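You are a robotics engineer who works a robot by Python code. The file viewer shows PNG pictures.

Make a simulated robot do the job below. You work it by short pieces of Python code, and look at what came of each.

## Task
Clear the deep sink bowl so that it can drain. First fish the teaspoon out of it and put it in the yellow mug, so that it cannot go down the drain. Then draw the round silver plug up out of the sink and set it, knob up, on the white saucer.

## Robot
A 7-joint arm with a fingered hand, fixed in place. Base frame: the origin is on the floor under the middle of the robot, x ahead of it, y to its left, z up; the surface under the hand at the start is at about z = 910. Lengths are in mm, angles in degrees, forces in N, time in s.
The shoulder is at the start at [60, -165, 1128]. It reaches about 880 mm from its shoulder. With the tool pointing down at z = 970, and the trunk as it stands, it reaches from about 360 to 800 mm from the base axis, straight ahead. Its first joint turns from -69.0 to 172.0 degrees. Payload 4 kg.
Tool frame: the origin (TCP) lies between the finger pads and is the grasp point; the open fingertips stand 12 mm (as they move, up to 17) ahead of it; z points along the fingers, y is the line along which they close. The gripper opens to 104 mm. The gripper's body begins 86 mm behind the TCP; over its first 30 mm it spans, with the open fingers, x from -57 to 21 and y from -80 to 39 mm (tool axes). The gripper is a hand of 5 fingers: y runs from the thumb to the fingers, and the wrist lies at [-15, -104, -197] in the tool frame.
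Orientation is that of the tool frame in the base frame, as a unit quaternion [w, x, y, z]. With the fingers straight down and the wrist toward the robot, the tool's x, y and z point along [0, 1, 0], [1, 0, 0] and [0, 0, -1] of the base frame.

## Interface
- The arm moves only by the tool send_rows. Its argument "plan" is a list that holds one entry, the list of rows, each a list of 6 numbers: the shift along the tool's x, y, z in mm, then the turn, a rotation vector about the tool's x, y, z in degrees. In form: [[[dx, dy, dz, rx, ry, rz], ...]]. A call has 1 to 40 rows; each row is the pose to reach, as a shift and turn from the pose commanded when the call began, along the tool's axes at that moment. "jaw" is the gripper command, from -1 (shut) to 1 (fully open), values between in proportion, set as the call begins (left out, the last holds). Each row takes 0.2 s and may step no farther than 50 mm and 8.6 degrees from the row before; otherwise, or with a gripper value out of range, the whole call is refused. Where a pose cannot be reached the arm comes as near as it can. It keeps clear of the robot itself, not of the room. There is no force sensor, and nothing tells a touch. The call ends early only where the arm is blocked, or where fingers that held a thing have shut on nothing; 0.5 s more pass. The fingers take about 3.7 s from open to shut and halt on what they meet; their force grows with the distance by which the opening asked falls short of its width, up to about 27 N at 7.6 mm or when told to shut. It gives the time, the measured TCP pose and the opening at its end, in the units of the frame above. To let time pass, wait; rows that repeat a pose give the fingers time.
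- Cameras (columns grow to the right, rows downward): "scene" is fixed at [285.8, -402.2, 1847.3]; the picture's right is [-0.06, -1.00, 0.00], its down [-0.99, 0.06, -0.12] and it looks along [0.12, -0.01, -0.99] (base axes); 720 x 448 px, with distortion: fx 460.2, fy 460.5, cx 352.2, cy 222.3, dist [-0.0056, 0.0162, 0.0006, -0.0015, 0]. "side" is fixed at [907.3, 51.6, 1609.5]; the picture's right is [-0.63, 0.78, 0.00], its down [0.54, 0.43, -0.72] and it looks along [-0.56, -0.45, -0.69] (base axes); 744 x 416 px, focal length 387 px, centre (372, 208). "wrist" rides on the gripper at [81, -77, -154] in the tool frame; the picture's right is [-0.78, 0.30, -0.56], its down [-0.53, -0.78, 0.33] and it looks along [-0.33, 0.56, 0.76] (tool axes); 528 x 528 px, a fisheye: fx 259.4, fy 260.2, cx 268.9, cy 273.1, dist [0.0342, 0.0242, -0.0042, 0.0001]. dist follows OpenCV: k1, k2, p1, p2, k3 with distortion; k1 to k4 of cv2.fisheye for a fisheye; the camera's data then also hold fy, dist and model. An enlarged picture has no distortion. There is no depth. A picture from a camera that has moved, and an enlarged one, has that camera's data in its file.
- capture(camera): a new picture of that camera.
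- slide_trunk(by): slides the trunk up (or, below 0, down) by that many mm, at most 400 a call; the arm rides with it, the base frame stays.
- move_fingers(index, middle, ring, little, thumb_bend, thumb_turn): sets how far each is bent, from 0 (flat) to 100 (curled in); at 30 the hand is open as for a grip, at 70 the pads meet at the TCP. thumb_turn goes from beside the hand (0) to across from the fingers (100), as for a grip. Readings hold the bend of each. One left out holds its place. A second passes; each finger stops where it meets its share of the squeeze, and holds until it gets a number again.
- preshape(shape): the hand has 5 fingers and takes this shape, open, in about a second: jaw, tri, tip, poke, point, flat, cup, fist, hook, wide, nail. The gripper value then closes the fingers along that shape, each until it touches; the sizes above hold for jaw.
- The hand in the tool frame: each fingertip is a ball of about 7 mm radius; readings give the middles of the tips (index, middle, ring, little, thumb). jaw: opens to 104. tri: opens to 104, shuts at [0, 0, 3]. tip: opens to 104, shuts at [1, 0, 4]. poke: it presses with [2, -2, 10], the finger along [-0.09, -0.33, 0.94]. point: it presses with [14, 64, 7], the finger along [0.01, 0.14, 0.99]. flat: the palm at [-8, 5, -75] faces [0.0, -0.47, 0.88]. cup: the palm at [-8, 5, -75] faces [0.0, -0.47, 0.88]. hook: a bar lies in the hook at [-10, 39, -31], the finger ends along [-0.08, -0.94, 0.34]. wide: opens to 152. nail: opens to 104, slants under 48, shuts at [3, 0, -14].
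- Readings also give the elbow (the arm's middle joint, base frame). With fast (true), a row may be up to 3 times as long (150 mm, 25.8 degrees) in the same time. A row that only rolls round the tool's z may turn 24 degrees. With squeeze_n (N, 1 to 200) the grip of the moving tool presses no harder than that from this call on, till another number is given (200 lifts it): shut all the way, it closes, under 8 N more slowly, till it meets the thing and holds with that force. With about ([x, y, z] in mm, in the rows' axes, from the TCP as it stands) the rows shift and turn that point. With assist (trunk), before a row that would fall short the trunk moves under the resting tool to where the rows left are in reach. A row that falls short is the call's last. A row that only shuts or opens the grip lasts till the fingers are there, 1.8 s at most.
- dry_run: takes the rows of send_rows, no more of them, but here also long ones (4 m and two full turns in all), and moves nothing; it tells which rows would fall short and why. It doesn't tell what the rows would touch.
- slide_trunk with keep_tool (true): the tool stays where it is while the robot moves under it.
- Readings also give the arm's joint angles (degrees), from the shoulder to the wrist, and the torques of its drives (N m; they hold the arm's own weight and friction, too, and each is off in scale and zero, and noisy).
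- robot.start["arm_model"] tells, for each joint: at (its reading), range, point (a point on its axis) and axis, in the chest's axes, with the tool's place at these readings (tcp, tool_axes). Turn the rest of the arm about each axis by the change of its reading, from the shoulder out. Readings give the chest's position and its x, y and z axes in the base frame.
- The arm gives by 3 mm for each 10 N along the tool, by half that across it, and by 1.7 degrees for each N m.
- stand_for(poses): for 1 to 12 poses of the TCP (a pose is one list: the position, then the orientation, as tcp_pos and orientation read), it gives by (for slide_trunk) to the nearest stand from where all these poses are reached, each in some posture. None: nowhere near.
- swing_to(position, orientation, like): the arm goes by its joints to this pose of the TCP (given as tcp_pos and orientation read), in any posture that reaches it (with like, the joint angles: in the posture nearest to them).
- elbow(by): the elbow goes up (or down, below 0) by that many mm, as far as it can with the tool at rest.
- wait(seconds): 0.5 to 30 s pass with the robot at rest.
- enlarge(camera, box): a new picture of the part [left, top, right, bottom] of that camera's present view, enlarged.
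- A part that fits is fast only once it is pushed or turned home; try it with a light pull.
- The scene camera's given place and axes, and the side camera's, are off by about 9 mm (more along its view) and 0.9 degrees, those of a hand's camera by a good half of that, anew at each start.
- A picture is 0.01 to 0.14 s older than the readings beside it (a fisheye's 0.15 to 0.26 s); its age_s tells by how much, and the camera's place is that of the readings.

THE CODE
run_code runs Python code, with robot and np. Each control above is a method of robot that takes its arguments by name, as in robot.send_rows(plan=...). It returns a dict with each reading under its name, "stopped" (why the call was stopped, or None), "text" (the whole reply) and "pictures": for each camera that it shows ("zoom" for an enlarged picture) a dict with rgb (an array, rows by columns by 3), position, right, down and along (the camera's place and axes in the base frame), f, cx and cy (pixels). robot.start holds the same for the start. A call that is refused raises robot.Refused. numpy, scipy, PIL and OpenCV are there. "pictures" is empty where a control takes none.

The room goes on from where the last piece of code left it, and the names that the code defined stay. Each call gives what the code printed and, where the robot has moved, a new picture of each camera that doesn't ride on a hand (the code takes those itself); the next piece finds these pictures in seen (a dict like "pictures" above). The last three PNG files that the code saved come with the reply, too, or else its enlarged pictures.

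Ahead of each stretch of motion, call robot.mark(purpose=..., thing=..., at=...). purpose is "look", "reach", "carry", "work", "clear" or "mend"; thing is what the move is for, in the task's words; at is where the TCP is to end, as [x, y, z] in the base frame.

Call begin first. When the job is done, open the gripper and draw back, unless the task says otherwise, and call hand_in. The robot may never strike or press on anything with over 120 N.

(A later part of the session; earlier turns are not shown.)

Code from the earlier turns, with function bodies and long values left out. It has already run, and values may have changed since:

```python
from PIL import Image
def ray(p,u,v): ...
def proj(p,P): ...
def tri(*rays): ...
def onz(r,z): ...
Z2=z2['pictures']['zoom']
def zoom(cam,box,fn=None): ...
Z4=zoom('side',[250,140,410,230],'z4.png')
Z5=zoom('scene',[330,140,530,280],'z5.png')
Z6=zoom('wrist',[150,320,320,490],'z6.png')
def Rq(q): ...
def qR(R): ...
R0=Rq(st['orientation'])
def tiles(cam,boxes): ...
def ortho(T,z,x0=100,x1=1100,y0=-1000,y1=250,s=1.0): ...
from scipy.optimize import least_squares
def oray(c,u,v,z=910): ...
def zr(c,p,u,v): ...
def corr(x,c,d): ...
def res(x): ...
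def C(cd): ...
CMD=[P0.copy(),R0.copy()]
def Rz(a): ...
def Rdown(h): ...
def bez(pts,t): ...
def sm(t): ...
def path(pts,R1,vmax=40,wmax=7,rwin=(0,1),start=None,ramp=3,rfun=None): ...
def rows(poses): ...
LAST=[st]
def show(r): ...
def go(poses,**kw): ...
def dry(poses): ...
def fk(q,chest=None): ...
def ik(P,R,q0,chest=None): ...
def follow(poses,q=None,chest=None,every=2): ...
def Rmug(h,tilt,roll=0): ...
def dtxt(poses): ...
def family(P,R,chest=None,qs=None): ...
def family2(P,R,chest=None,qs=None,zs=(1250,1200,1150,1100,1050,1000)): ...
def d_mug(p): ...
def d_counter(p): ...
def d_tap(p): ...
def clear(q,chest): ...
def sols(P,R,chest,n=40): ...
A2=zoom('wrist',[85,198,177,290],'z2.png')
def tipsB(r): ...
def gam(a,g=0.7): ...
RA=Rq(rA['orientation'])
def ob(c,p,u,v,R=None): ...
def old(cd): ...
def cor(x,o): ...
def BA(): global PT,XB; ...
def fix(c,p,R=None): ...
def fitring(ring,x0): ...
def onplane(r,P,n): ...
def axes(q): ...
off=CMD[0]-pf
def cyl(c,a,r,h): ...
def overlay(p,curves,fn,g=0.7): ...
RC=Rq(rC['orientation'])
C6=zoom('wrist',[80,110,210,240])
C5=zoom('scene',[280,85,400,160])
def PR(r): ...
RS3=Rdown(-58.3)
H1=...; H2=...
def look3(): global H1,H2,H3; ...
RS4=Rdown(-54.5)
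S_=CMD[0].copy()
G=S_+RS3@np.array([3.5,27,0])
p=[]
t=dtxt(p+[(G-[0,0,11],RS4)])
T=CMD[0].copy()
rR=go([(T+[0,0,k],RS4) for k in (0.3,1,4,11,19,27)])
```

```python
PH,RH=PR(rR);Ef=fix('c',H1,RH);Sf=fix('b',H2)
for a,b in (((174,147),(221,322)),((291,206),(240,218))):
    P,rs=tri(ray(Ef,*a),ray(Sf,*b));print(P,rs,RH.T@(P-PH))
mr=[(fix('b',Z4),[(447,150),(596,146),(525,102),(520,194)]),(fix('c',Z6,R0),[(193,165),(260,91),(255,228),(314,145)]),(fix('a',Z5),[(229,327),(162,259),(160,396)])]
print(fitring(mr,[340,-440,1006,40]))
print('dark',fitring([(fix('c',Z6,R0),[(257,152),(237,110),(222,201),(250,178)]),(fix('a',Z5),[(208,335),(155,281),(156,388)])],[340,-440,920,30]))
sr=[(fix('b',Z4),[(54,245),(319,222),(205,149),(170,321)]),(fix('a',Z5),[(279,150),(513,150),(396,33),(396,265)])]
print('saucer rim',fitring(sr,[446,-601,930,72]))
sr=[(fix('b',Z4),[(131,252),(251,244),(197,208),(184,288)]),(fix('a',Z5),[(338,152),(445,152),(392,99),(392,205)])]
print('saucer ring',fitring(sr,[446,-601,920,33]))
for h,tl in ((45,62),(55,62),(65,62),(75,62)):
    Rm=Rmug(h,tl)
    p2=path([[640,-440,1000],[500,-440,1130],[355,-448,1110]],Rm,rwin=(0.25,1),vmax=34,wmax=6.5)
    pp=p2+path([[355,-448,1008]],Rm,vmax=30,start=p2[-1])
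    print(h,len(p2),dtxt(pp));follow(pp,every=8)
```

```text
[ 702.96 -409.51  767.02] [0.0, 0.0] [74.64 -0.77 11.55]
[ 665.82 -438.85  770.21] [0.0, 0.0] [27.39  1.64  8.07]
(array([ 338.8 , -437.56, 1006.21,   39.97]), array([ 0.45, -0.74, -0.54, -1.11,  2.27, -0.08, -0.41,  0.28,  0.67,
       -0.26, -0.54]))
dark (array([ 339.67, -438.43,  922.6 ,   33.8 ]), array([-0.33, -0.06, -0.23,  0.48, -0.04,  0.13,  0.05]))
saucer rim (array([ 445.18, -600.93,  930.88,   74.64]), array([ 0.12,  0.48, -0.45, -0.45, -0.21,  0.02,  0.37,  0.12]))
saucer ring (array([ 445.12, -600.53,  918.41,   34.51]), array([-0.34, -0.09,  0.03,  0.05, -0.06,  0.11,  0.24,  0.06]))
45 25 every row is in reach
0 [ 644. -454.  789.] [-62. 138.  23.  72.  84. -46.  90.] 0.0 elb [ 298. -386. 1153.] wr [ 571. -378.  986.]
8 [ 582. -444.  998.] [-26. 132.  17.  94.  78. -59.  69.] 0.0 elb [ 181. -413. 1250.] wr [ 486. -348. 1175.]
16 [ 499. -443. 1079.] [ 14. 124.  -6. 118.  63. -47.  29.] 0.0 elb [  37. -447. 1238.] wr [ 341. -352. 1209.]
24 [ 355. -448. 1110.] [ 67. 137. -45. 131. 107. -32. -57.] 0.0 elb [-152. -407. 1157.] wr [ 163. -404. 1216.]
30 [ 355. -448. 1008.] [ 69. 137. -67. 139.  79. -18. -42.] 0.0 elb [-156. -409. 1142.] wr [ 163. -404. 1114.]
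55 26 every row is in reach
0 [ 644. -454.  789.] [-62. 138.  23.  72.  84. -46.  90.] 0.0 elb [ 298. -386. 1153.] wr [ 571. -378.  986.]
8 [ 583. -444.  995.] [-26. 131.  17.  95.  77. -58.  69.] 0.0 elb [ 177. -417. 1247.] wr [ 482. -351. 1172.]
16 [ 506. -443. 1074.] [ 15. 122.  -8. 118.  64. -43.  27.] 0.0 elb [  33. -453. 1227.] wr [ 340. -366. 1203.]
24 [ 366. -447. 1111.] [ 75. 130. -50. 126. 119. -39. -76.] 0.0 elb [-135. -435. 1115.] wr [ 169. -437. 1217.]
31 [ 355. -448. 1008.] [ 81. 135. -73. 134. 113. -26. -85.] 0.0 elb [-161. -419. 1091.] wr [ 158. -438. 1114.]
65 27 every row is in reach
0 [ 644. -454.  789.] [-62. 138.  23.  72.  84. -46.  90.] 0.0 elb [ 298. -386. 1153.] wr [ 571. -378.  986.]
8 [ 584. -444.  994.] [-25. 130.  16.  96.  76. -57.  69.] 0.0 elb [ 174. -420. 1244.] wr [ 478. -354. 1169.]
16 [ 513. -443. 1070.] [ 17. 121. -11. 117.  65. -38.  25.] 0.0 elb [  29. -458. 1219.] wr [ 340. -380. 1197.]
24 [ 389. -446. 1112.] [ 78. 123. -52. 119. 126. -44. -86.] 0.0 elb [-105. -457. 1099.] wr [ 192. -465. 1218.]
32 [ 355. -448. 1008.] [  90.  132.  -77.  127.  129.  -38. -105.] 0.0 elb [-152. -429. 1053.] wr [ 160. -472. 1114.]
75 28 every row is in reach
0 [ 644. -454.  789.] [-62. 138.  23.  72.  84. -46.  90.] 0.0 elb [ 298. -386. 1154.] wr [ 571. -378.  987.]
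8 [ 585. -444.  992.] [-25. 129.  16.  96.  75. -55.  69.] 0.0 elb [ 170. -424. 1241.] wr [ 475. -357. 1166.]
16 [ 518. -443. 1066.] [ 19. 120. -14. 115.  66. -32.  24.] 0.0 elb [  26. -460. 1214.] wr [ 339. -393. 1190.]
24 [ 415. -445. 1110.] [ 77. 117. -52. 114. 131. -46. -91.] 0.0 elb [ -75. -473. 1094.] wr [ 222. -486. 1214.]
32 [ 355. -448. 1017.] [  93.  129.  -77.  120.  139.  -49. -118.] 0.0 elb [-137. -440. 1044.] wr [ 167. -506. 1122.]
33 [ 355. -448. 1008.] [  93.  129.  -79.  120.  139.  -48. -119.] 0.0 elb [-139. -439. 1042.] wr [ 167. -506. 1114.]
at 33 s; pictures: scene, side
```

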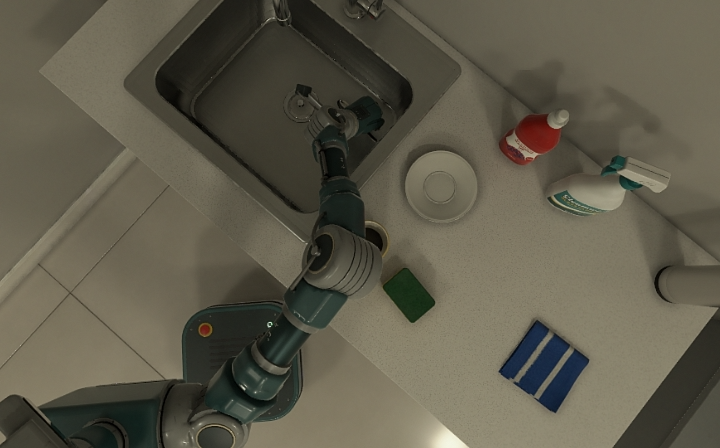

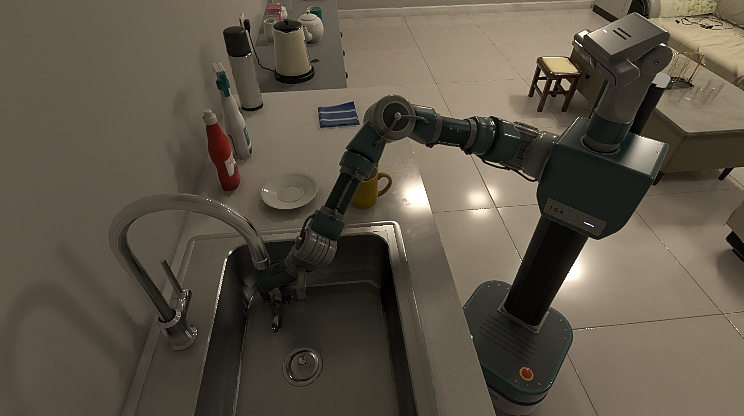

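```python
J={}
for n,a,b in (('dip',(352,183),(207,173)),('pip',(393,141),(177,145)),('ip',(351,271),(287,153))):
    P,rs=tri(ray(Ef,*a),ray(Sf,*b));J[n]=RH.T@(P-PH);print(n,rs,J[n])
MUG=np.array([339,-438,1006.])
def chain(pts):
    o=[]
    for a,b in zip(pts[:-1],pts[1:]):
        o+=[np.array(a)+(np.array(b)-np.array(a))*t for t in np.linspace(0,1,8)]
    return np.array(o)
def hand(op=0):
    return np.vstack([chain([(9,7.6+op/2,3.6,7),(9,J['dip'][1]+op*.4,J['dip'][2]-2,10),(9,J['pip'][1]+op*.25,J['pip'][2]-2,11),(8,30,-78,15),(0,-30,-120,24)]),
      chain([(0,-8-op/2,3,8),(0,J['ip'][1]-op*.45,J['ip'][2]-2,12),(0,-25-op*.2,-60,17),(2,-40,-95,22)]),[(81,-77,-154,26)]])
def rimclear(P,R,op):
    H=hand(op);X=H[:,:3]@R.T+P
    return (np.hypot(np.linalg.norm(X[:,:2]-MUG[:2],axis=1)-38,np.maximum(X[:,2]-1004,0))-2-H[:,3]).min()
TIP=np.array([74.6,-0.8,10])
for tl in (50,55,60):
    Rm=Rmug(45,tl);fw=Rm[:,2]*[1,1,0];fw/=np.linalg.norm(fw)
    for z in (995,1000,1005):
        print(tl,z,[(o,y,round(rimclear(np.r_[(MUG+fw*o+Rm[:,1]*y)[:2],z],Rm,18),1)) for o in (10,16) for y in (0,-6)],'tip',(Rm@TIP)@fw,z+(Rm@TIP)[2])
Rm=Rmug(45,55);fw=Rm[:,2]*[1,1,0];fw/=np.linalg.norm(fw)
HOV=np.r_[(MUG+fw*28-Rm[:,1]*4)[:2],1095]
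p2=path([[645,-445,1000],[520,-445,1140],HOV+[25,0,40],HOV],Rm,rwin=(0.25,0.97),vmax=34,wmax=6.5)
print(len(p2),dtxt(p2))
q=np.array(rR['joint angles'])
for P,R in p2:
    q,_=ik(P-off,R,q,rR['chest position']);print(P.round(),(P+R@TIP).round(),int(d_mug((P+R@TIP)[None])[0]),int(d_counter(np.array([P+R@[-64,0,5],P+R@[-58,30,-60]])).min()),clear(q,rR['chest position']))
```

```text
dip [0.5, 0.5] [12.4  17.97 -3.32]
pip [0.6, 0.6] [ 15.45  25.27 -29.77]
ip [0.6, 0.6] [  3.12 -16.17  -7.78]
50 995 [(10, 0, np.float64(-8.2)), (10, -6, np.float64(-7.5)), (16, 0, np.float64(-6.2)), (16, -6, np.float64(-7.5))] tip -40.29151125142605 931.4252084464589
50 1000 [(10, 0, np.float64(-5.0)), (10, -6, np.float64(-6.0)), (16, 0, np.float64(-3.1)), (16, -6, np.float64(-7.1))] tip -40.29151125142605 936.4252084464589
50 1005 [(10, 0, np.float64(-1.8)), (10, -6, np.float64(-3.5)), (16, 0, np.float64(-0.7)), (16, -6, np.float64(-4.2))] tip -40.29151125142605 941.4252084464589
55 995 [(10, 0, np.float64(-10.6)), (10, -6, np.float64(-8.5)), (16, 0, np.float64(-8.1)), (16, -6, np.float64(-7.6))] tip -34.59728170889811 928.1554931325308
55 1000 [(10, 0, np.float64(-6.9)), (10, -6, np.float64(-6.2)), (16, 0, np.float64(-4.9)), (16, -6, np.float64(-7.1))] tip -34.59728170889811 933.1554931325308
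55 1005 [(10, 0, np.float64(-3.2)), (10, -6, np.float64(-3.9)), (16, 0, np.float64(-1.6)), (16, -6, np.float64(-4.6))] tip -34.59728170889811 938.1554931325308
60 995 [(10, 0, np.float64(-12.0)), (10, -6, np.float64(-10.6)), (16, 0, np.float64(-10.8)), (16, -6, np.float64(-8.6))] tip -28.63974596215563 925.3945048776809
60 1000 [(10, 0, np.float64(-8.8)), (10, -6, np.float64(-6.6)), (16, 0, np.float64(-7.1)), (16, -6, np.float64(-7.1))] tip -28.63974596215563 930.3945048776809
60 1005 [(10, 0, np.float64(-5.0)), (10, -6, np.float64(-4.3)), (16, 0, np.float64(-3.3)), (16, -6, np.float64(-5.0))] tip -28.63974596215563 935.3945048776809
25 every row is in reach
[ 644. -454.  789.] [ 704. -410.  779.] 325 26 [52, 34, 130]
[ 643. -453.  810.] [ 704. -409.  800.] 324 26 [63, 34, 110]
[ 640. -452.  844.] [ 700. -408.  834.] 321 24 [79, 33, 81]
[ 635. -451.  877.] [ 695. -407.  867.] 316 21 [97, 39, 57]
[ 627. -450.  908.] [ 687. -406.  898.] 308 16 [114, 55, 44]
[ 616. -449.  940.] [ 674. -403.  928.] 296 25 [131, 79, 49]
[ 605. -449.  967.] [ 658. -398.  952.] 280 53 [144, 104, 70]
[ 595. -449.  986.] [ 644. -394.  967.] 266 75 [152, 122, 91]
[ 585. -449. 1001.] [ 629. -391.  979.] 252 94 [153, 138, 113]
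[ 576. -449. 1015.] [ 615. -389.  989.] 238 111 [152, 151, 129]
[ 567. -449. 1027.] [ 599. -388.  998.] 224 127 [150, 162, 131]
[ 557. -449. 1039.] [ 584. -387. 1005.] 208 143 [149, 173, 134]
[ 547. -449. 1049.] [ 568. -388. 1012.] 194 157 [148, 182, 139]
[ 537. -450. 1059.] [ 552. -389. 1018.] 178 171 [148, 190, 145]
[ 527. -450. 1069.] [ 536. -391. 1023.] 162 183 [148, 193, 152]
[ 515. -450. 1078.] [ 519. -394. 1028.] 145 196 [148, 193, 162]
[ 503. -451. 1086.] [ 502. -397. 1033.] 129 207 [141, 192, 173]
[ 490. -452. 1093.] [ 483. -402. 1038.] 112 219 [134, 192, 186]
[ 476. -453. 1101.] [ 464. -407. 1042.] 95 229 [128, 194, 202]
[ 460. -454. 1107.] [ 444. -413. 1046.] 77 238 [126, 196, 220]
[ 440. -455. 1112.] [ 421. -419. 1049.] 60 246 [124, 199, 242]
[ 416. -457. 1116.] [ 393. -427. 1050.] 46 251 [126, 200, 270]
[ 383. -459. 1113.] [ 359. -434. 1046.] 39 249 [124, 200, 305]
[ 363. -460. 1103.] [ 338. -436. 1036.] 30 240 [114, 190, 325]
[ 356. -461. 1095.] [ 331. -437. 1028.] 22 232 [106, 182, 332]
at 33 s; pictures: scene, side
```

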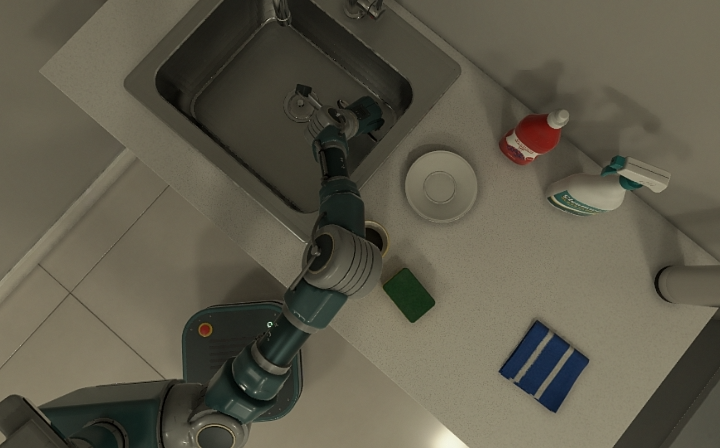

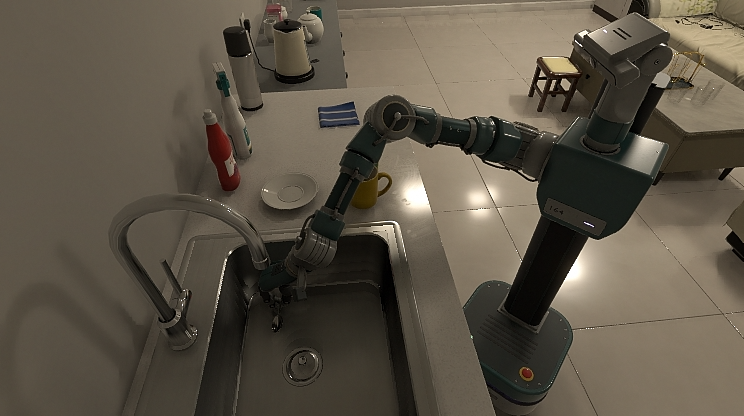

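```python
Rm=Rmug(45,58);fw=Rm[:,2]*[1,1,0];fw/=np.linalg.norm(fw)
HOV=np.r_[(MUG+fw*26-Rm[:,1]*3)[:2],1095]
p2=path([[630,-425,1000],[520,-440,1140],HOV+[25,0,35],HOV],Rm,rwin=(0.22,0.97),vmax=36,wmax=7)
t=dtxt(p2);print(len(p2),t)
if t.startswith('every'):
    rS=go(p2)
    WS=robot.capture(camera='wrist')['pictures']['wrist'];Image.fromarray(gam(WS['rgb'])).save('z1.png')
    M2=zoom('side',[300,110,470,215]);Image.fromarray(gam(M2['rgb'])).save('z2.png')
    M3=zoom('scene',[310,195,450,285]);Image.fromarray(gam(M3['rgb'])).save('z3.png')
```

```text
23 every row is in reach
stopped None
time 38.3
tcp_pos [350.3, -456.1, 1094.2]
orientation [0.447, 0.336, 0.809, -0.184]
grip_width 2.9
bend [70.0, 70.0, 100.0, 100.0, 71.0, 100.0]
fingertips [[9.4, 7.0, 2.4], [-9.4, 6.5, 2.9], [-24.9, -5.8, -64.2], [-37.3, -6.1, -70.4], [-0.9, -7.7, 2.3]]
joint angles [69.4, 134.3, -46.8, 130.0, 108.2, -37.0, -57.1]
joint torques [-3.61, 2.52, 4.18, -4.4, -0.22, 1.18, 0.08]
elbow [-150.4, -417.2, 1142.3]
chest position [-0.3, -4.6, 1049.1]
err [-4.96  2.41 -0.8 ] [ 0.26  0.05 -0.02]
at 38 s; pictures: scene, side, z1.png, z2.png, z3.png
```

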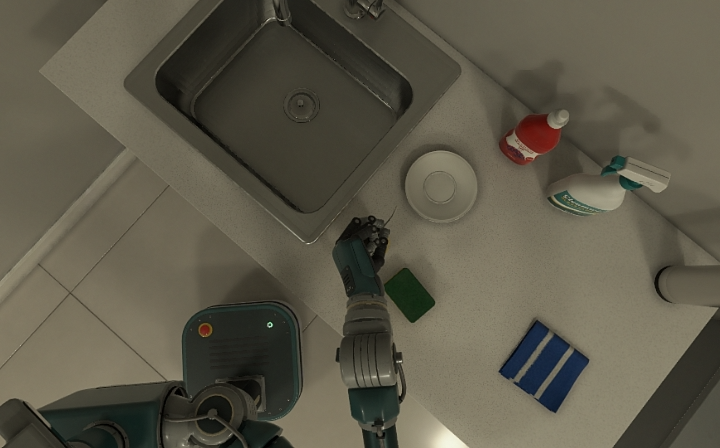

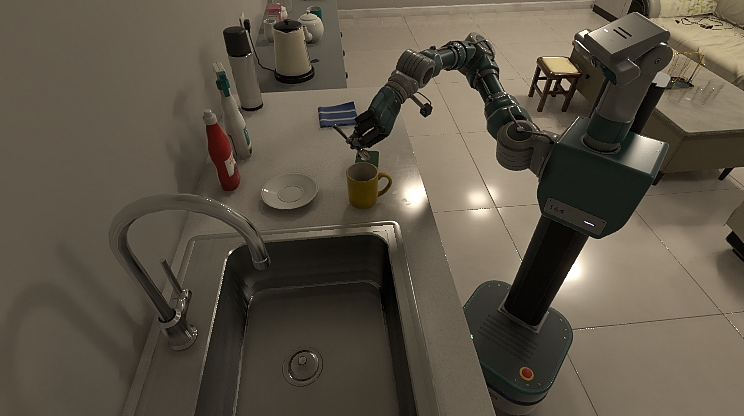

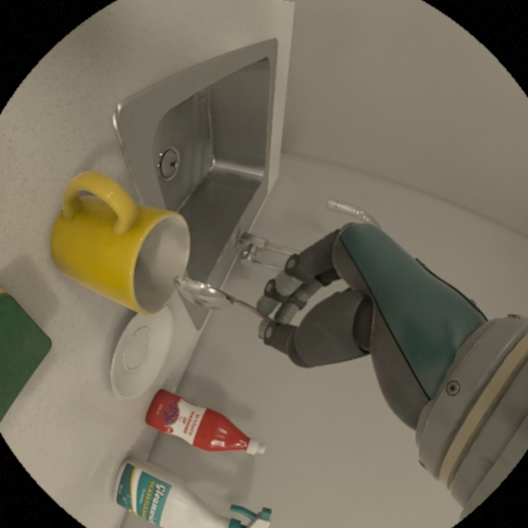

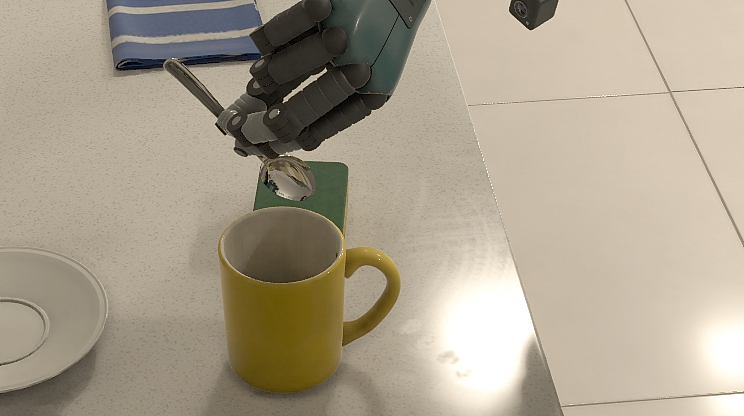

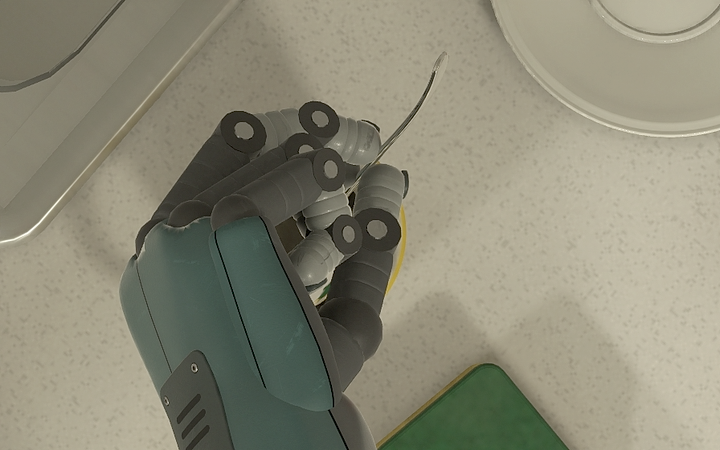

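```python
PS_,RS_=PR(rS)
M1=zoom('wrist',[115,190,295,370]);Image.fromarray(gam(M1['rgb'])).save('z1.png')
Wf=fix('c',WS,RS_);Sf=fix('b',M2);Af=fix('a',M3)
P,rs=tri(ray(Wf,175,280),ray(Sf,302,200));print('tip',P,rs,RS_.T@(P-PS_));tipT=RS_.T@(P-PS_)
P,rs=tri(ray(Af,444,53),ray(Sf,167,61));print('end',P,rs,RS_.T@(P-PS_));endT=RS_.T@(P-PS_)
t_=np.linspace(0,2*np.pi,60);ringp=MUG+40*np.c_[np.cos(t_),np.sin(t_),0*t_]
overlay(fix('c',M1,RS_),[ringp]+[[a] for a in tipsB(rS)],'z1.png')
overlay(Sf,[ringp]+[[a] for a in tipsB(rS)],'z2.png')
overlay(Af,[ringp]+[[a] for a in tipsB(rS)],'z3.png')
```

```text
tip [ 318.64 -439.03 1029.  ] [0.6, 0.6] [ 73.51 -10.51   5.6 ]
end [ 383.13 -481.71 1143.25] [0.4, 0.4] [-63.52   5.25   8.82]
at 38 s; pictures: z1.png, z2.png, z3.png
```

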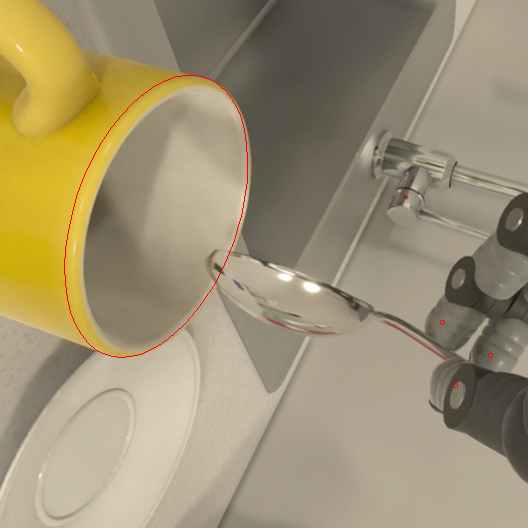

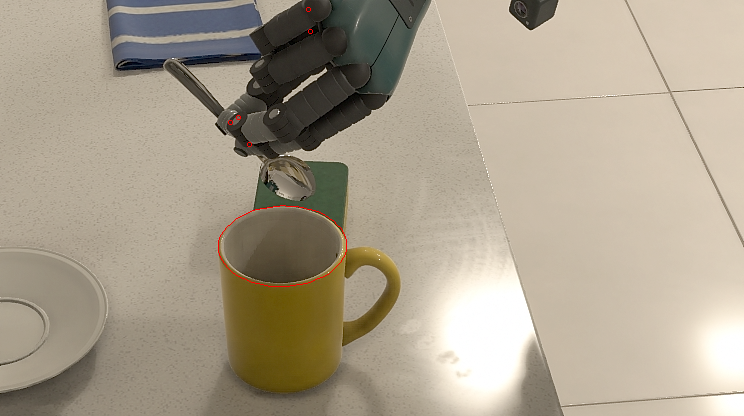

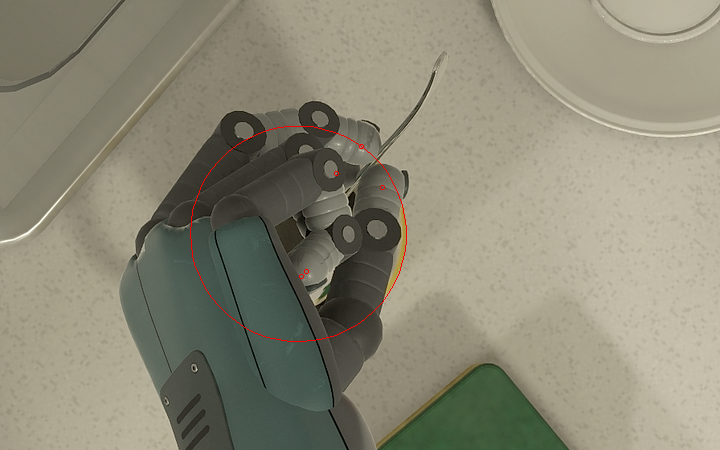

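```python
best=[]
for x in range(346,360,2):
    for y in range(-458,-442,2):
        P=np.array([x,y,1009.]);tp=P+Rm@tipT
        if np.linalg.norm(tp[:2]-MUG[:2])<24: best.append((round(rimclear(P,Rm,14),1),x,y))
best.sort(reverse=True);print(best[:4])
F=np.array([best[0][1],best[0][2],1010.])+(CMD[0]-PS_)
p=path([F],Rm,vmax=22,ramp=3);print(len(p),dtxt(p))
robot.mark(purpose='carry',thing='teaspoon',at=[best[0][1],best[0][2],1010])
rT=go(p)
def lookm():
    global M1,M2,M3
    M1=zoom('wrist',[130,170,350,390]);Image.fromarray(gam(M1['rgb'])).save('z1.png')
    M2=zoom('side',[305,140,430,215]);Image.fromarray(gam(M2['rgb'])).save('z2.png')
    M3=zoom('scene',[310,195,450,285]);Image.fromarray(gam(M3['rgb'])).save('z3.png')
lookm()
```

```text
[(np.float64(2.1), 348, -450), (np.float64(1.5), 350, -450), (np.float64(1.5), 350, -452), (np.float64(1.1), 352, -452)]
6 every row is in reach
stopped None
time 39.9
tcp_pos [348.4, -449.2, 1011.2]
orientation [0.447, 0.336, 0.809, -0.183]
grip_width 2.6
bend [70.0, 70.0, 100.0, 100.0, 71.0, 100.0]
fingertips [[9.4, 7.0, 2.4], [-9.4, 6.5, 2.9], [-24.9, -5.8, -64.2], [-37.3, -6.1, -70.4], [-0.9, -7.7, 2.3]]
joint angles [67.7, 137.5, -62.8, 137.8, 92.5, -21.8, -50.6]
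joint torques [-2.91, 3.31, 4.56, -2.81, -0.01, 1.03, 0.04]
elbow [-156.6, -409.1, 1145.4]
chest position [-0.4, -4.6, 1048.6]
err [-4.56  3.21  0.4 ] [0.36 0.01 0.03]
at 40 s; pictures: scene, side, z1.png, z2.png, z3.png
```

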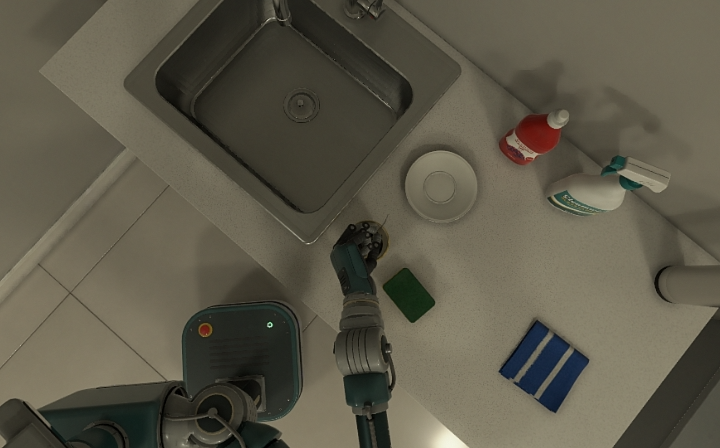

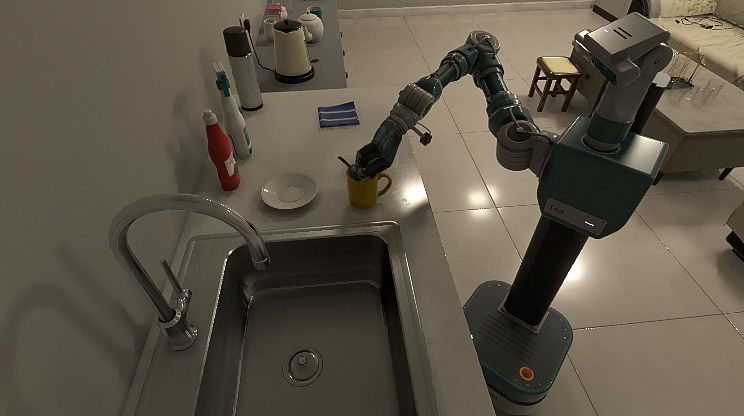

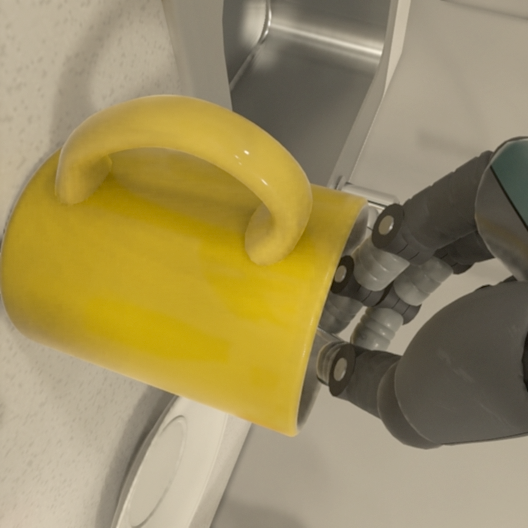

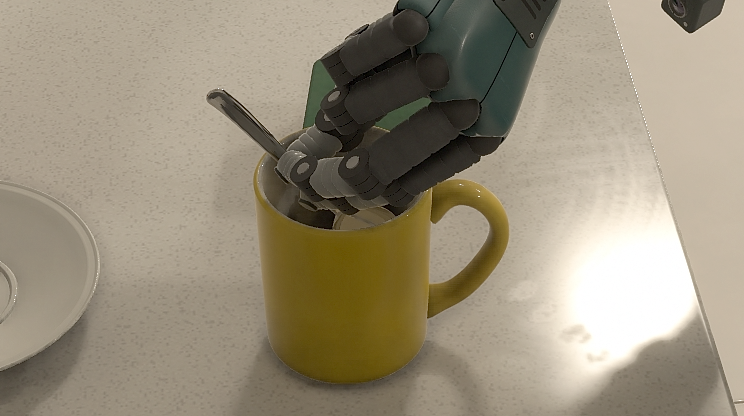

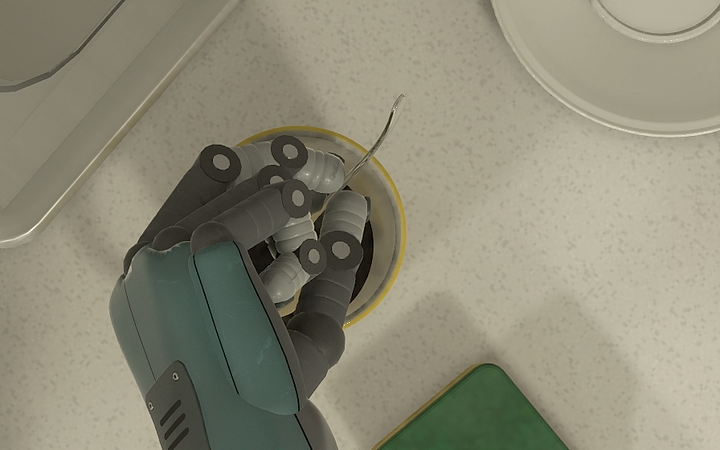

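```python
robot.mark(purpose='clear',thing='teaspoon',at=[348,-449,1011])
rU=go([(CMD[0].copy(),Rm)],jaw=-1+2*19/104);lookm()
```

```text
stopped None
time 41.4
tcp_pos [348.4, -449.3, 1011.7]
orientation [0.447, 0.336, 0.809, -0.183]
grip_width 19.8
bend [63.0, 63.0, 95.0, 97.0, 62.0, 100.0]
fingertips [[8.9, 16.4, 4.4], [-8.8, 16.1, 3.2], [-25.5, -7.4, -56.3], [-36.4, -9.1, -63.4], [0.0, -17.3, 2.7]]
joint angles [67.8, 137.5, -62.7, 137.8, 92.6, -21.8, -50.7]
joint torques [-3.41, 3.05, 4.29, -2.84, -0.09, 1.01, 0.11]
elbow [-156.6, -409.1, 1145.4]
chest position [-0.4, -4.6, 1048.6]
err [-4.56  3.11  0.9 ] [0.36 0.01 0.03]
at 41 s; pictures: scene, side, z1.png, z2.png, z3.png
```

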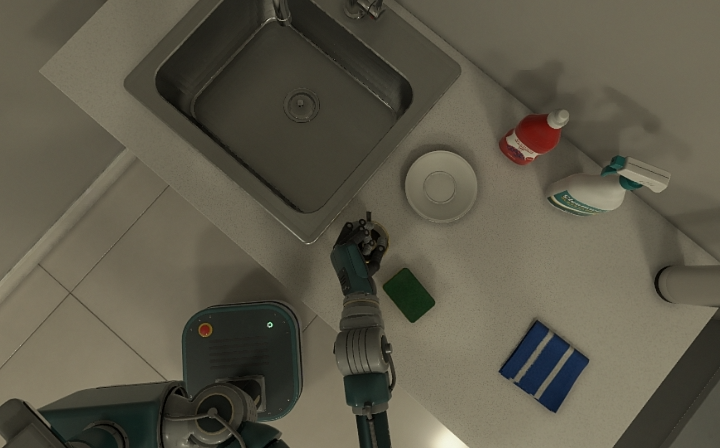

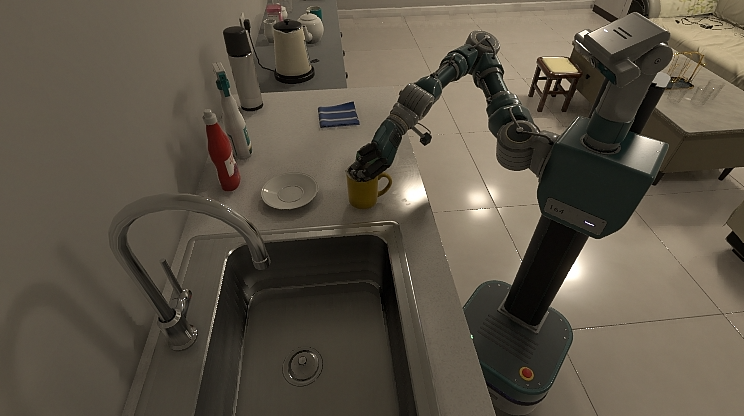

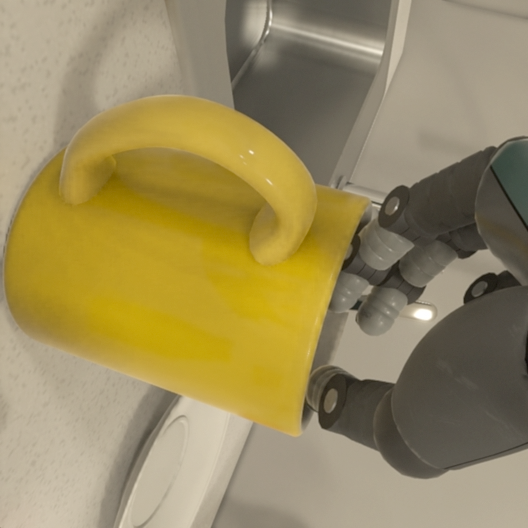

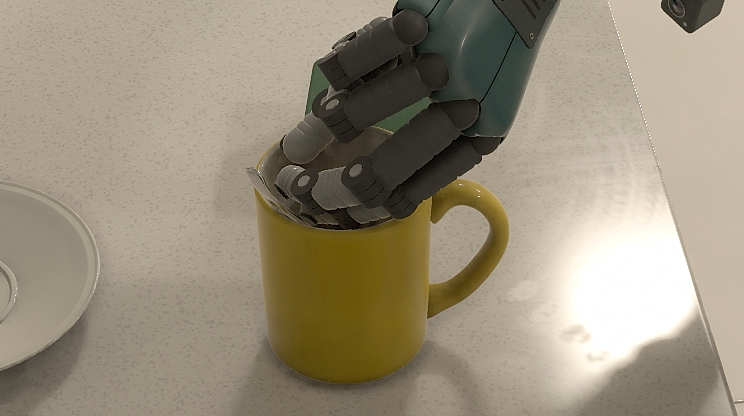

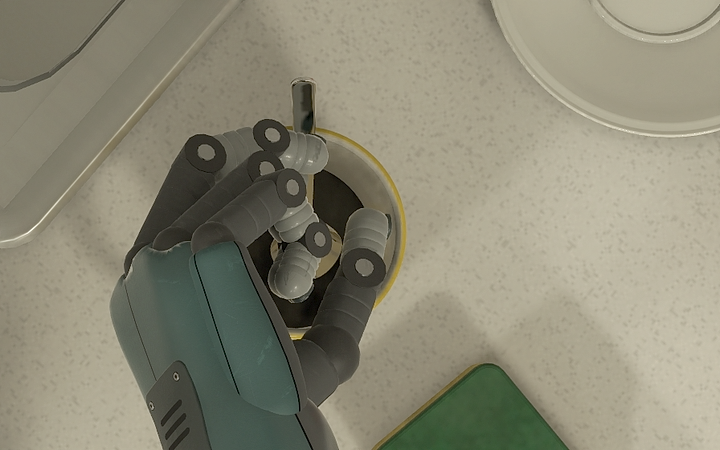

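```python
C6f=fix('c',C6,RC);C6f['position']=C6f['position']+np.array([1.9,-0.9,0])
A2f=fix('c',A2,RA);C5f=fix('a',C5);Z2f=fix('b',Z2)
print('head',fitring([(C6f,[(285,222),(384,247),(345,275)]),(A2f,[(259,236),(356,242),(312,276)]),(C5f,[(99,107),(147,107),(123,132)]),(Z2f,[(289,289),(322,286)])],[708,-313,760,9.5]))
print('stem base',fitring([(C6f,[(299,266),(354,283),(333,294)]),(A2f,[(304,286)])],[708,-313,750,5])[0])
print('plug',fitring([(C6f,[(150,250),(228,166),(463,325),(352,405),(215,345)]),(A2f,[(130,258),(265,150),(447,295),(315,399)])],[708,-313,745,32]))
K=PT['knob'].copy();print(K)
for uv in ((326,274),): 
    o,d=ray(C6f,*uv);print('stem base centre',tri((o,d),(K,np.array([0,0,1.]))))
SPH=np.array([[374,-441,1008],[384,-441,1020],[394,-441,1032.]])
_dm=d_mug
def d_mug(p,_dm=_dm): return np.minimum(_dm(p),np.linalg.norm(p[:,None]-SPH[None],axis=2).min(1)-5)
KG=np.array([708,-313,760.])
for h in (-45,-30,-15,0,15):
    for cz in (1030,1015,1000,985,970):
        ch=[2.3,-3.2,cz];q,er=ik(KG-off,Rdown(h),np.array([-66,135,40,70,80,-45,70.]),ch)
        if er<0.5: print(h,cz,q.round(),fk(q,ch)[2][3].round(),clear(q,ch))
```

```text
head (array([ 708.1 , -312.8 ,  759.98,    9.93]), array([ 0.12,  0.24,  0.79, -0.36,  0.62, -0.94,  0.5 , -0.58,  0.06,
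       -0.23, -0.21]))
stem base [ 708.14 -312.66  747.65    5.91]
plug (array([ 707.52, -312.66,  745.1 ,   33.5 ]), array([ 0.28, -0.11, -0.59,  0.26, -0.77,  0.22,  0.03,  0.45,  0.23]))
[ 707.96 -312.76  764.84]
stem base centre (array([ 708.03, -312.61,  747.29]), [0.2, 0.2])
-30 1000 [-66. 146.  35.  71.  85. -43.  74.] [ 332. -343. 1103.] [48, 72, 127]
-30 985 [-66. 144.  39.  71.  83. -46.  73.] [ 327. -352. 1086.] [31, 70, 127]
-30 970 [-66. 143.  43.  72.  83. -49.  71.] [ 323. -358. 1071.] [17, 67, 127]
-15 1015 [-66. 145.  31.  71.  92. -31.  56.] [ 328. -351. 1115.] [48, 81, 126]
-15 1000 [-66. 143.  36.  71.  90. -34.  55.] [ 321. -361. 1098.] [31, 80, 126]
-15 985 [-66. 141.  40.  72.  89. -38.  53.] [ 316. -369. 1081.] [15, 72, 126]
-15 970 [-66. 139.  44.  72.  88. -41.  52.] [ 311. -375. 1065.] [0, 63, 126]
0 1030 [-66. 147.  23.  68. 123. -19.  19.] [ 333. -344. 1131.] [53, 77, 124]
0 1015 [-66. 144.  29.  69. 114. -23.  22.] [ 324. -358. 1113.] [36, 77, 123]
0 1000 [-66. 141.  34.  69. 109. -27.  24.] [ 316. -369. 1095.] [22, 72, 123]
0 985 [-66. 139.  39.  69. 106. -31.  25.] [ 310. -377. 1079.] [7, 64, 123]
0 970 [-66. 138.  43.  69. 103. -34.  25.] [ 306. -383. 1063.] [-7, 56, 123]
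15 1015 [-66. 146.  23.  63. 157. -23. -27.] [ 329. -349. 1114.] [37, 78, 121]
15 1000 [-66. 143.  29.  64. 144. -26. -19.] [ 321. -362. 1096.] [21, 70, 121]
15 985 [-66. 140.  35.  64. 136. -30. -14.] [ 314. -372. 1079.] [8, 62, 121]
15 970 [-66. 139.  39.  64. 130. -33. -11.] [ 309. -379. 1063.] [-6, 55, 121]
at 41 s; pictures: none, as the robot has not moved
```

```python
RK=Rdown(-18);dO=np.array([2.5,-2,0])   # commanded minus measured, as seen so far
pa=path([CMD[0]+[-4,0,62]],Rm,vmax=26,ramp=2)
KH=np.array([708,-313,824.])+dO
pb=path([pa[-1][0]+[60,10,40],[520,-380,1080],[680,-320,930],KH],RK,rwin=(0.0,0.72),vmax=42,wmax=8,start=pa[-1])
print(len(pa),len(pb),dtxt(pa+pb))
q=np.array(rU['joint angles']);ch=rU['chest position']
for P,R in pa+pb:
    q,_=ik(P-dO-off,R,q,ch);H=hand(40);X=H[:,:3]@R.T+P
    print(P.round(),q.round(),clear(q,ch),int((d_mug(X)-H[:,3]).min()))
```

```text
4 18 every row is in reach
[ 352. -452. 1021.] [ 68. 137. -60. 137.  95. -24. -51.] [30, 99, 339] -1
[ 351. -452. 1042.] [ 69. 137. -56. 136. 100. -28. -54.] [50, 120, 340] 9
[ 350. -452. 1062.] [ 70. 136. -52. 134. 104. -32. -55.] [71, 141, 341] 22
[ 349. -452. 1073.] [ 70. 136. -50. 133. 106. -33. -56.] [81, 151, 341] 30
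[ 360. -450. 1079.] [ 67. 134. -47. 132. 104. -33. -52.] [81, 158, 330] 30
[ 384. -443. 1086.] [ 59. 131. -41. 130.  99. -33. -42.] [83, 168, 303] 37
[ 419. -429. 1085.] [ 48. 127. -30. 128.  89. -36. -23.] [90, 178, 261] 37
[ 445. -419. 1079.] [ 37. 123. -21. 126.  83. -41.  -9.] [99, 184, 229] 37
[ 467. -409. 1071.] [ 26. 122. -12. 123.  81. -43.   3.] [106, 189, 202] 44
[ 486. -401. 1062.] [ 16. 123.  -5. 120.  80. -44.  12.] [112, 189, 178] 57
[ 504. -394. 1053.] [  7. 125.   1. 117.  82. -45.  20.] [116, 186, 156] 72
[ 522. -386. 1042.] [ -0. 128.   5. 113.  84. -45.  28.] [120, 182, 135] 90
[ 539. -379. 1030.] [ -7. 130.   9. 109.  87. -44.  33.] [125, 178, 115] 110
[ 557. -371. 1018.] [-13. 132.  11. 105.  91. -44.  38.] [129, 172, 97] 130
[ 576. -363. 1002.] [-20. 134.  14. 100.  95. -44.  43.] [134, 166, 79] 152
[ 600. -354.  981.] [-27. 136.  17.  95.  99. -43.  47.] [142, 160, 65] 174
[ 627. -343.  954.] [-35. 139.  20.  89. 102. -41.  51.] [135, 158, 59] 199
[ 652. -333.  925.] [-41. 142.  21.  85. 102. -38.  52.] [128, 138, 58] 225
[ 675. -325.  894.] [-48. 145.  22.  80. 102. -36.  54.] [120, 116, 66] 252
[ 696. -319.  860.] [-55. 147.  24.  76. 101. -33.  55.] [109, 98, 72] 278
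[ 706. -316.  836.] [-60. 147.  27.  73.  98. -33.  56.] [94, 90, 78] 294
[ 710. -315.  824.] [-62. 147.  28.  71.  97. -33.  57.] [87, 88, 83] 298
at 41 s; pictures: scene, side
```

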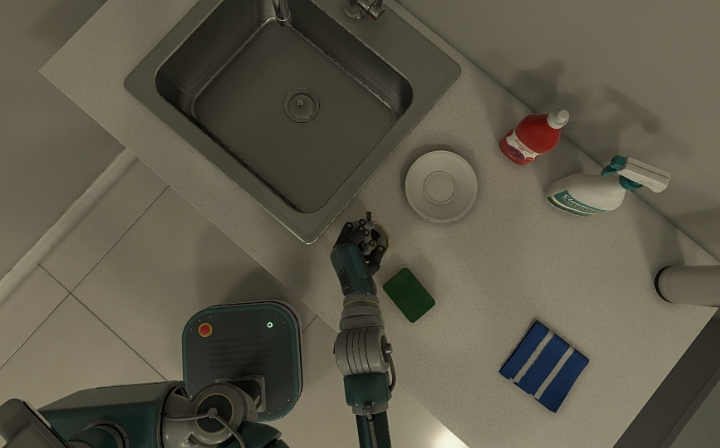

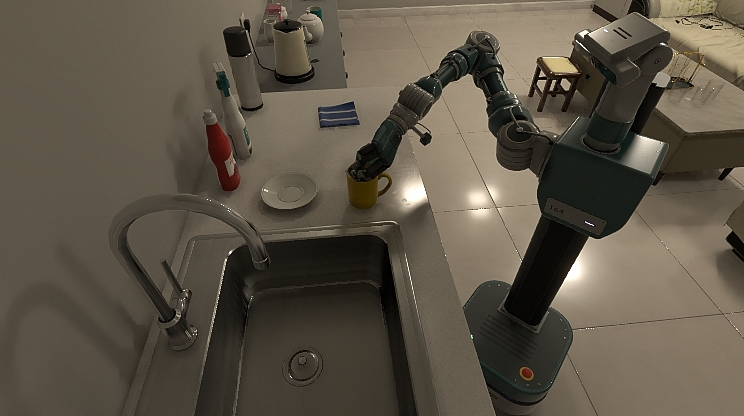

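```python
robot.mark(purpose='clear',thing='teaspoon',at=[345,-449,1073])
r=go(pa)
M2=zoom('side',[305,130,430,215]);Image.fromarray(gam(M2['rgb'])).save('z3.png')
assert not r['stopped']
robot.mark(purpose='reach',thing='round silver plug',at=[708,-313,760])
rV=go(pb,jaw=-1+2*40/104);print(clear(rV['joint angles'],rV['chest position']))
def lookk():
    global K1,K2
    K1=zoom('wrist',[170,230,340,400]);Image.fromarray(gam(K1['rgb'])).save('z1.png')
    K2=zoom('side',[240,315,370,395]);Image.fromarray(gam(K2['rgb'])).save('z2.png')
lookk()
```

```text
stopped None
time 42.7
tcp_pos [345.8, -450.0, 1072.4]
orientation [0.446, 0.336, 0.809, -0.183]
grip_width 20.0
bend [63.0, 63.0, 95.0, 96.0, 62.0, 100.0]
fingertips [[9.2, 16.7, 3.5], [-8.8, 16.1, 3.2], [-24.7, -7.2, -55.1], [-36.1, -9.9, -61.8], [0.0, -17.3, 2.7]]
joint angles [71.0, 135.9, -50.9, 133.4, 105.4, -34.3, -56.0]
joint torques [-3.37, 3.05, 3.9, -3.6, -0.14, 1.13, 0.11]
elbow [-158.7, -410.7, 1137.3]
chest position [-0.1, -5.0, 1047.6]
err [-3.16  2.41 -0.4 ] [0.39 0.1  0.01]
stopped None
time 47.4
tcp_pos [707.8, -312.8, 821.2]
orientation [0.001, 0.81, 0.587, -0.001]
grip_width 39.5
bend [55.0, 55.0, 95.0, 96.0, 55.0, 100.0]
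fingertips [[9.0, 25.7, 4.5], [-9.5, 27.4, 3.6], [-24.7, -7.2, -55.1], [-36.1, -9.9, -61.8], [-0.7, -27.1, 3.3]]
joint angles [-62.2, 145.5, 30.1, 72.5, 92.9, -33.9, 58.9]
joint torques [22.99, 2.14, 3.31, -4.8, -0.49, 0.43, 0.11]
elbow [319.5, -353.5, 1167.5]
chest position [3.0, -2.9, 1048.5]
err [-2.7  2.2 -2.8] [-0.16  0.03 -0.14]
[82, 88, 85]
at 47 s; pictures: scene, side, z3.png, z1.png, z2.png
```

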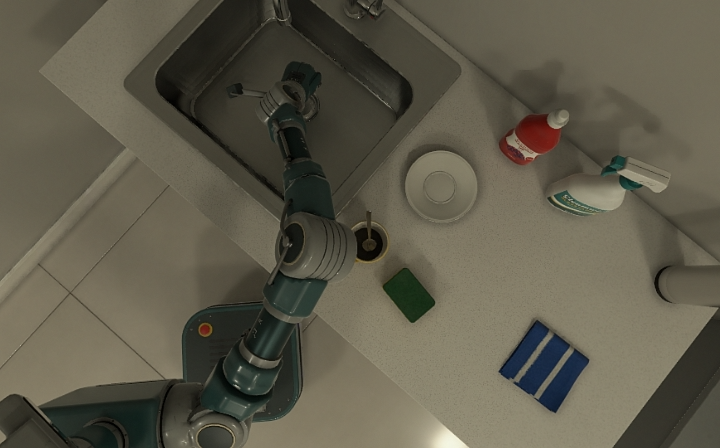

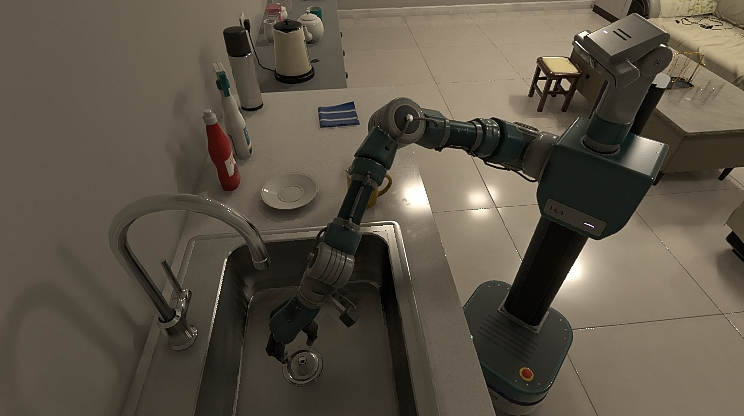

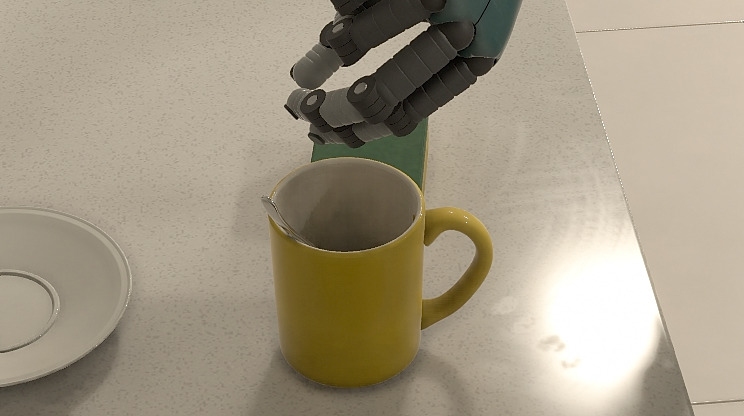

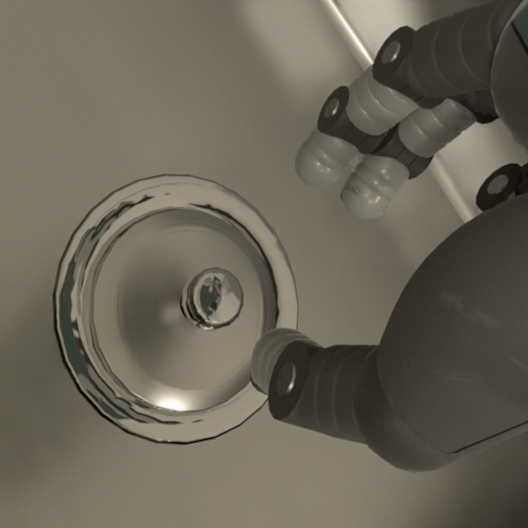

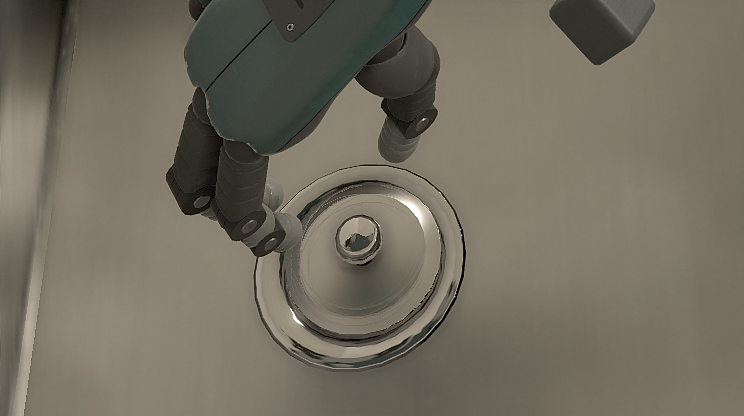

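```python
PV,RV=PR(rV)
P,rs=tri(ray(fix('c',K1,RV),219,295),ray(fix('b',K2),357,235));print(P,rs,RV.T@(P-PV))
rW=robot.slide_trunk(by=-38);show(rW);LAST[0]=rW;CMD[0]=CMD[0]+[0,0,-38]
lookk();print(proj(fix('b',K2),tipsB(rW)[[0,1,4]]))
```

```text
[ 706.96 -314.39  760.47] [0.5, 0.5] [-1.61 -0.33 60.74]
stopped None
time 48.5
tcp_pos [707.2, -314.0, 784.8]
orientation [0.001, 0.81, 0.587, -0.001]
grip_width 39.5
bend [55.0, 55.0, 95.0, 96.0, 55.0, 100.0]
fingertips [[9.0, 25.7, 4.5], [-9.5, 27.4, 3.6], [-24.7, -7.2, -55.1], [-36.1, -9.9, -61.8], [-0.7, -27.1, 3.3]]
joint angles [-62.0, 145.5, 30.0, 72.5, 93.1, -33.9, 58.7]
joint torques [21.84, 3.02, 3.63, -5.01, -0.38, 0.47, 0.07]
elbow [320.8, -347.6, 1128.3]
chest position [3.8, -2.8, 1009.8]
[[305.03 266.52]
 [282.43 231.35]
 [408.2  179.69]]
at 49 s; pictures: scene, side, z1.png, z2.png
```

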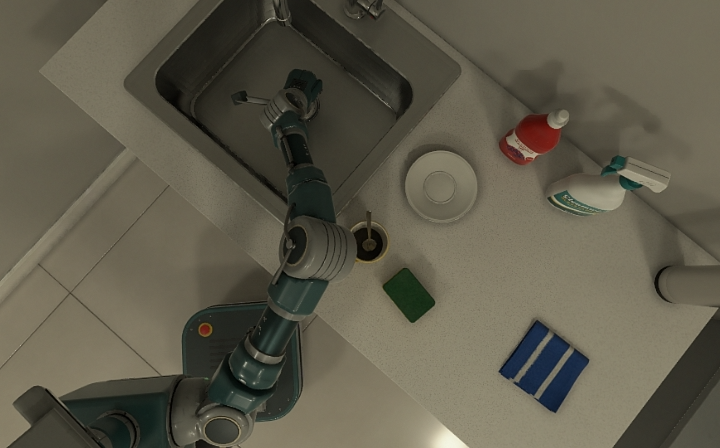

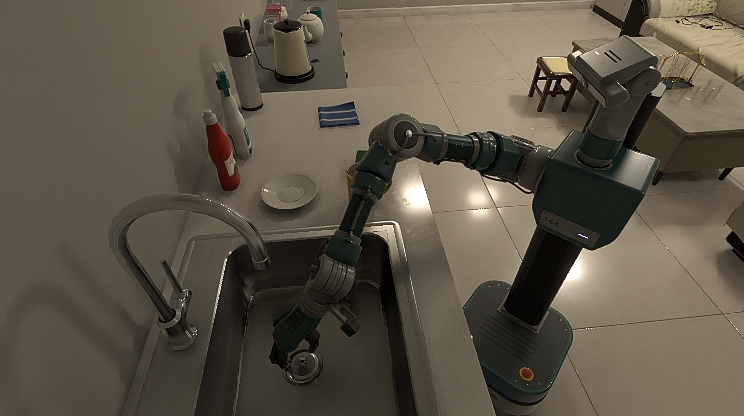

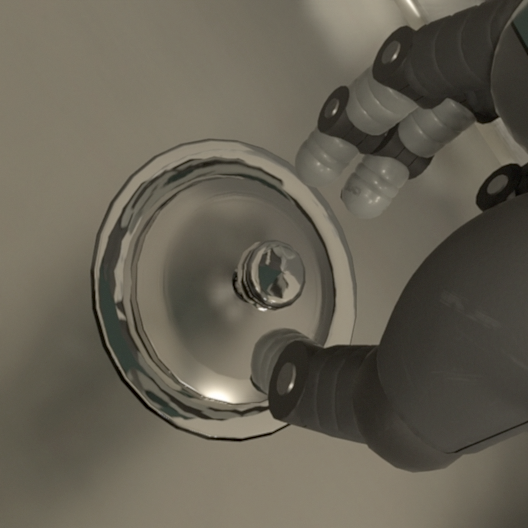

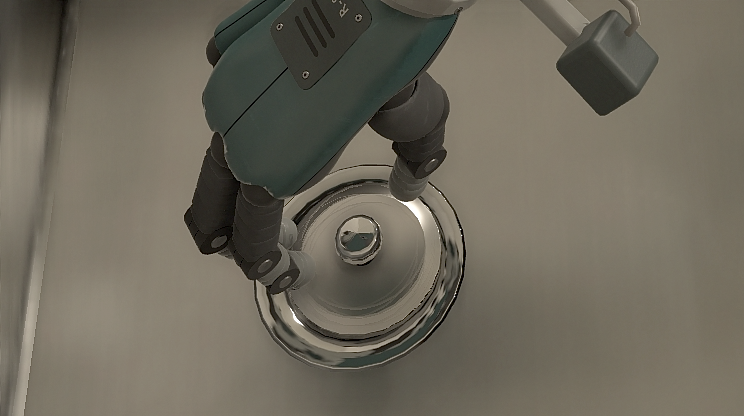

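```python
PW,RW=PR(rW);Kf=fix('c',K1,RW)
P,rs=tri(ray(Kf,277,272),ray(fix('b',K2),357+3,235-2));print(P,rs,RW.T@(P-PW))
pts=[(91,280),(100,222),(150,157),(210,139),(290,168),(356,275),(215,440),(150,413),(105,345)]
s=least_squares(lambda x:[np.linalg.norm(onz(ray(Kf,u,v),x[2])[:2]-x[:2])-45.8 for u,v in pts],[709,-313,741]);print(s.x,s.fun,RW.T@(s.x-PW))
pts=[(246,270),(306,277),(272,240),(277,309)]
s2=least_squares(lambda x:[np.linalg.norm(onz(ray(Kf,u,v),s.x[2]+18.5)[:2]-x[:2])-x[2] for u,v in pts],[709,-313,10]);print(s2.x,RW.T@(np.r_[s2.x[:2],s.x[2]+18.5]-PW))
print(proj(Kf,tipsB(rW)[[0,1,4]]))
print(dtxt([(CMD[0]+RK@np.array([0,-2,z]),RK) for z in (12,22,27)]))
```

```text
[ 706.41 -312.65  764.16] [0.3, 0.3] [ 1.1  -1.18 20.63]
[ 708.19 -312.59  740.34] [-0.18  0.38  0.66  0.13 -1.2   0.71 -0.16  0.27 -0.68] [ 1.77  0.48 44.46]
[ 707.34 -315.49   10.09] [-1.3   0.59 25.96]
[[316.38 164.59]
 [368.94 191.92]
 [286.18 357.25]]
every row is in reach
at 49 s; pictures: scene, side
```

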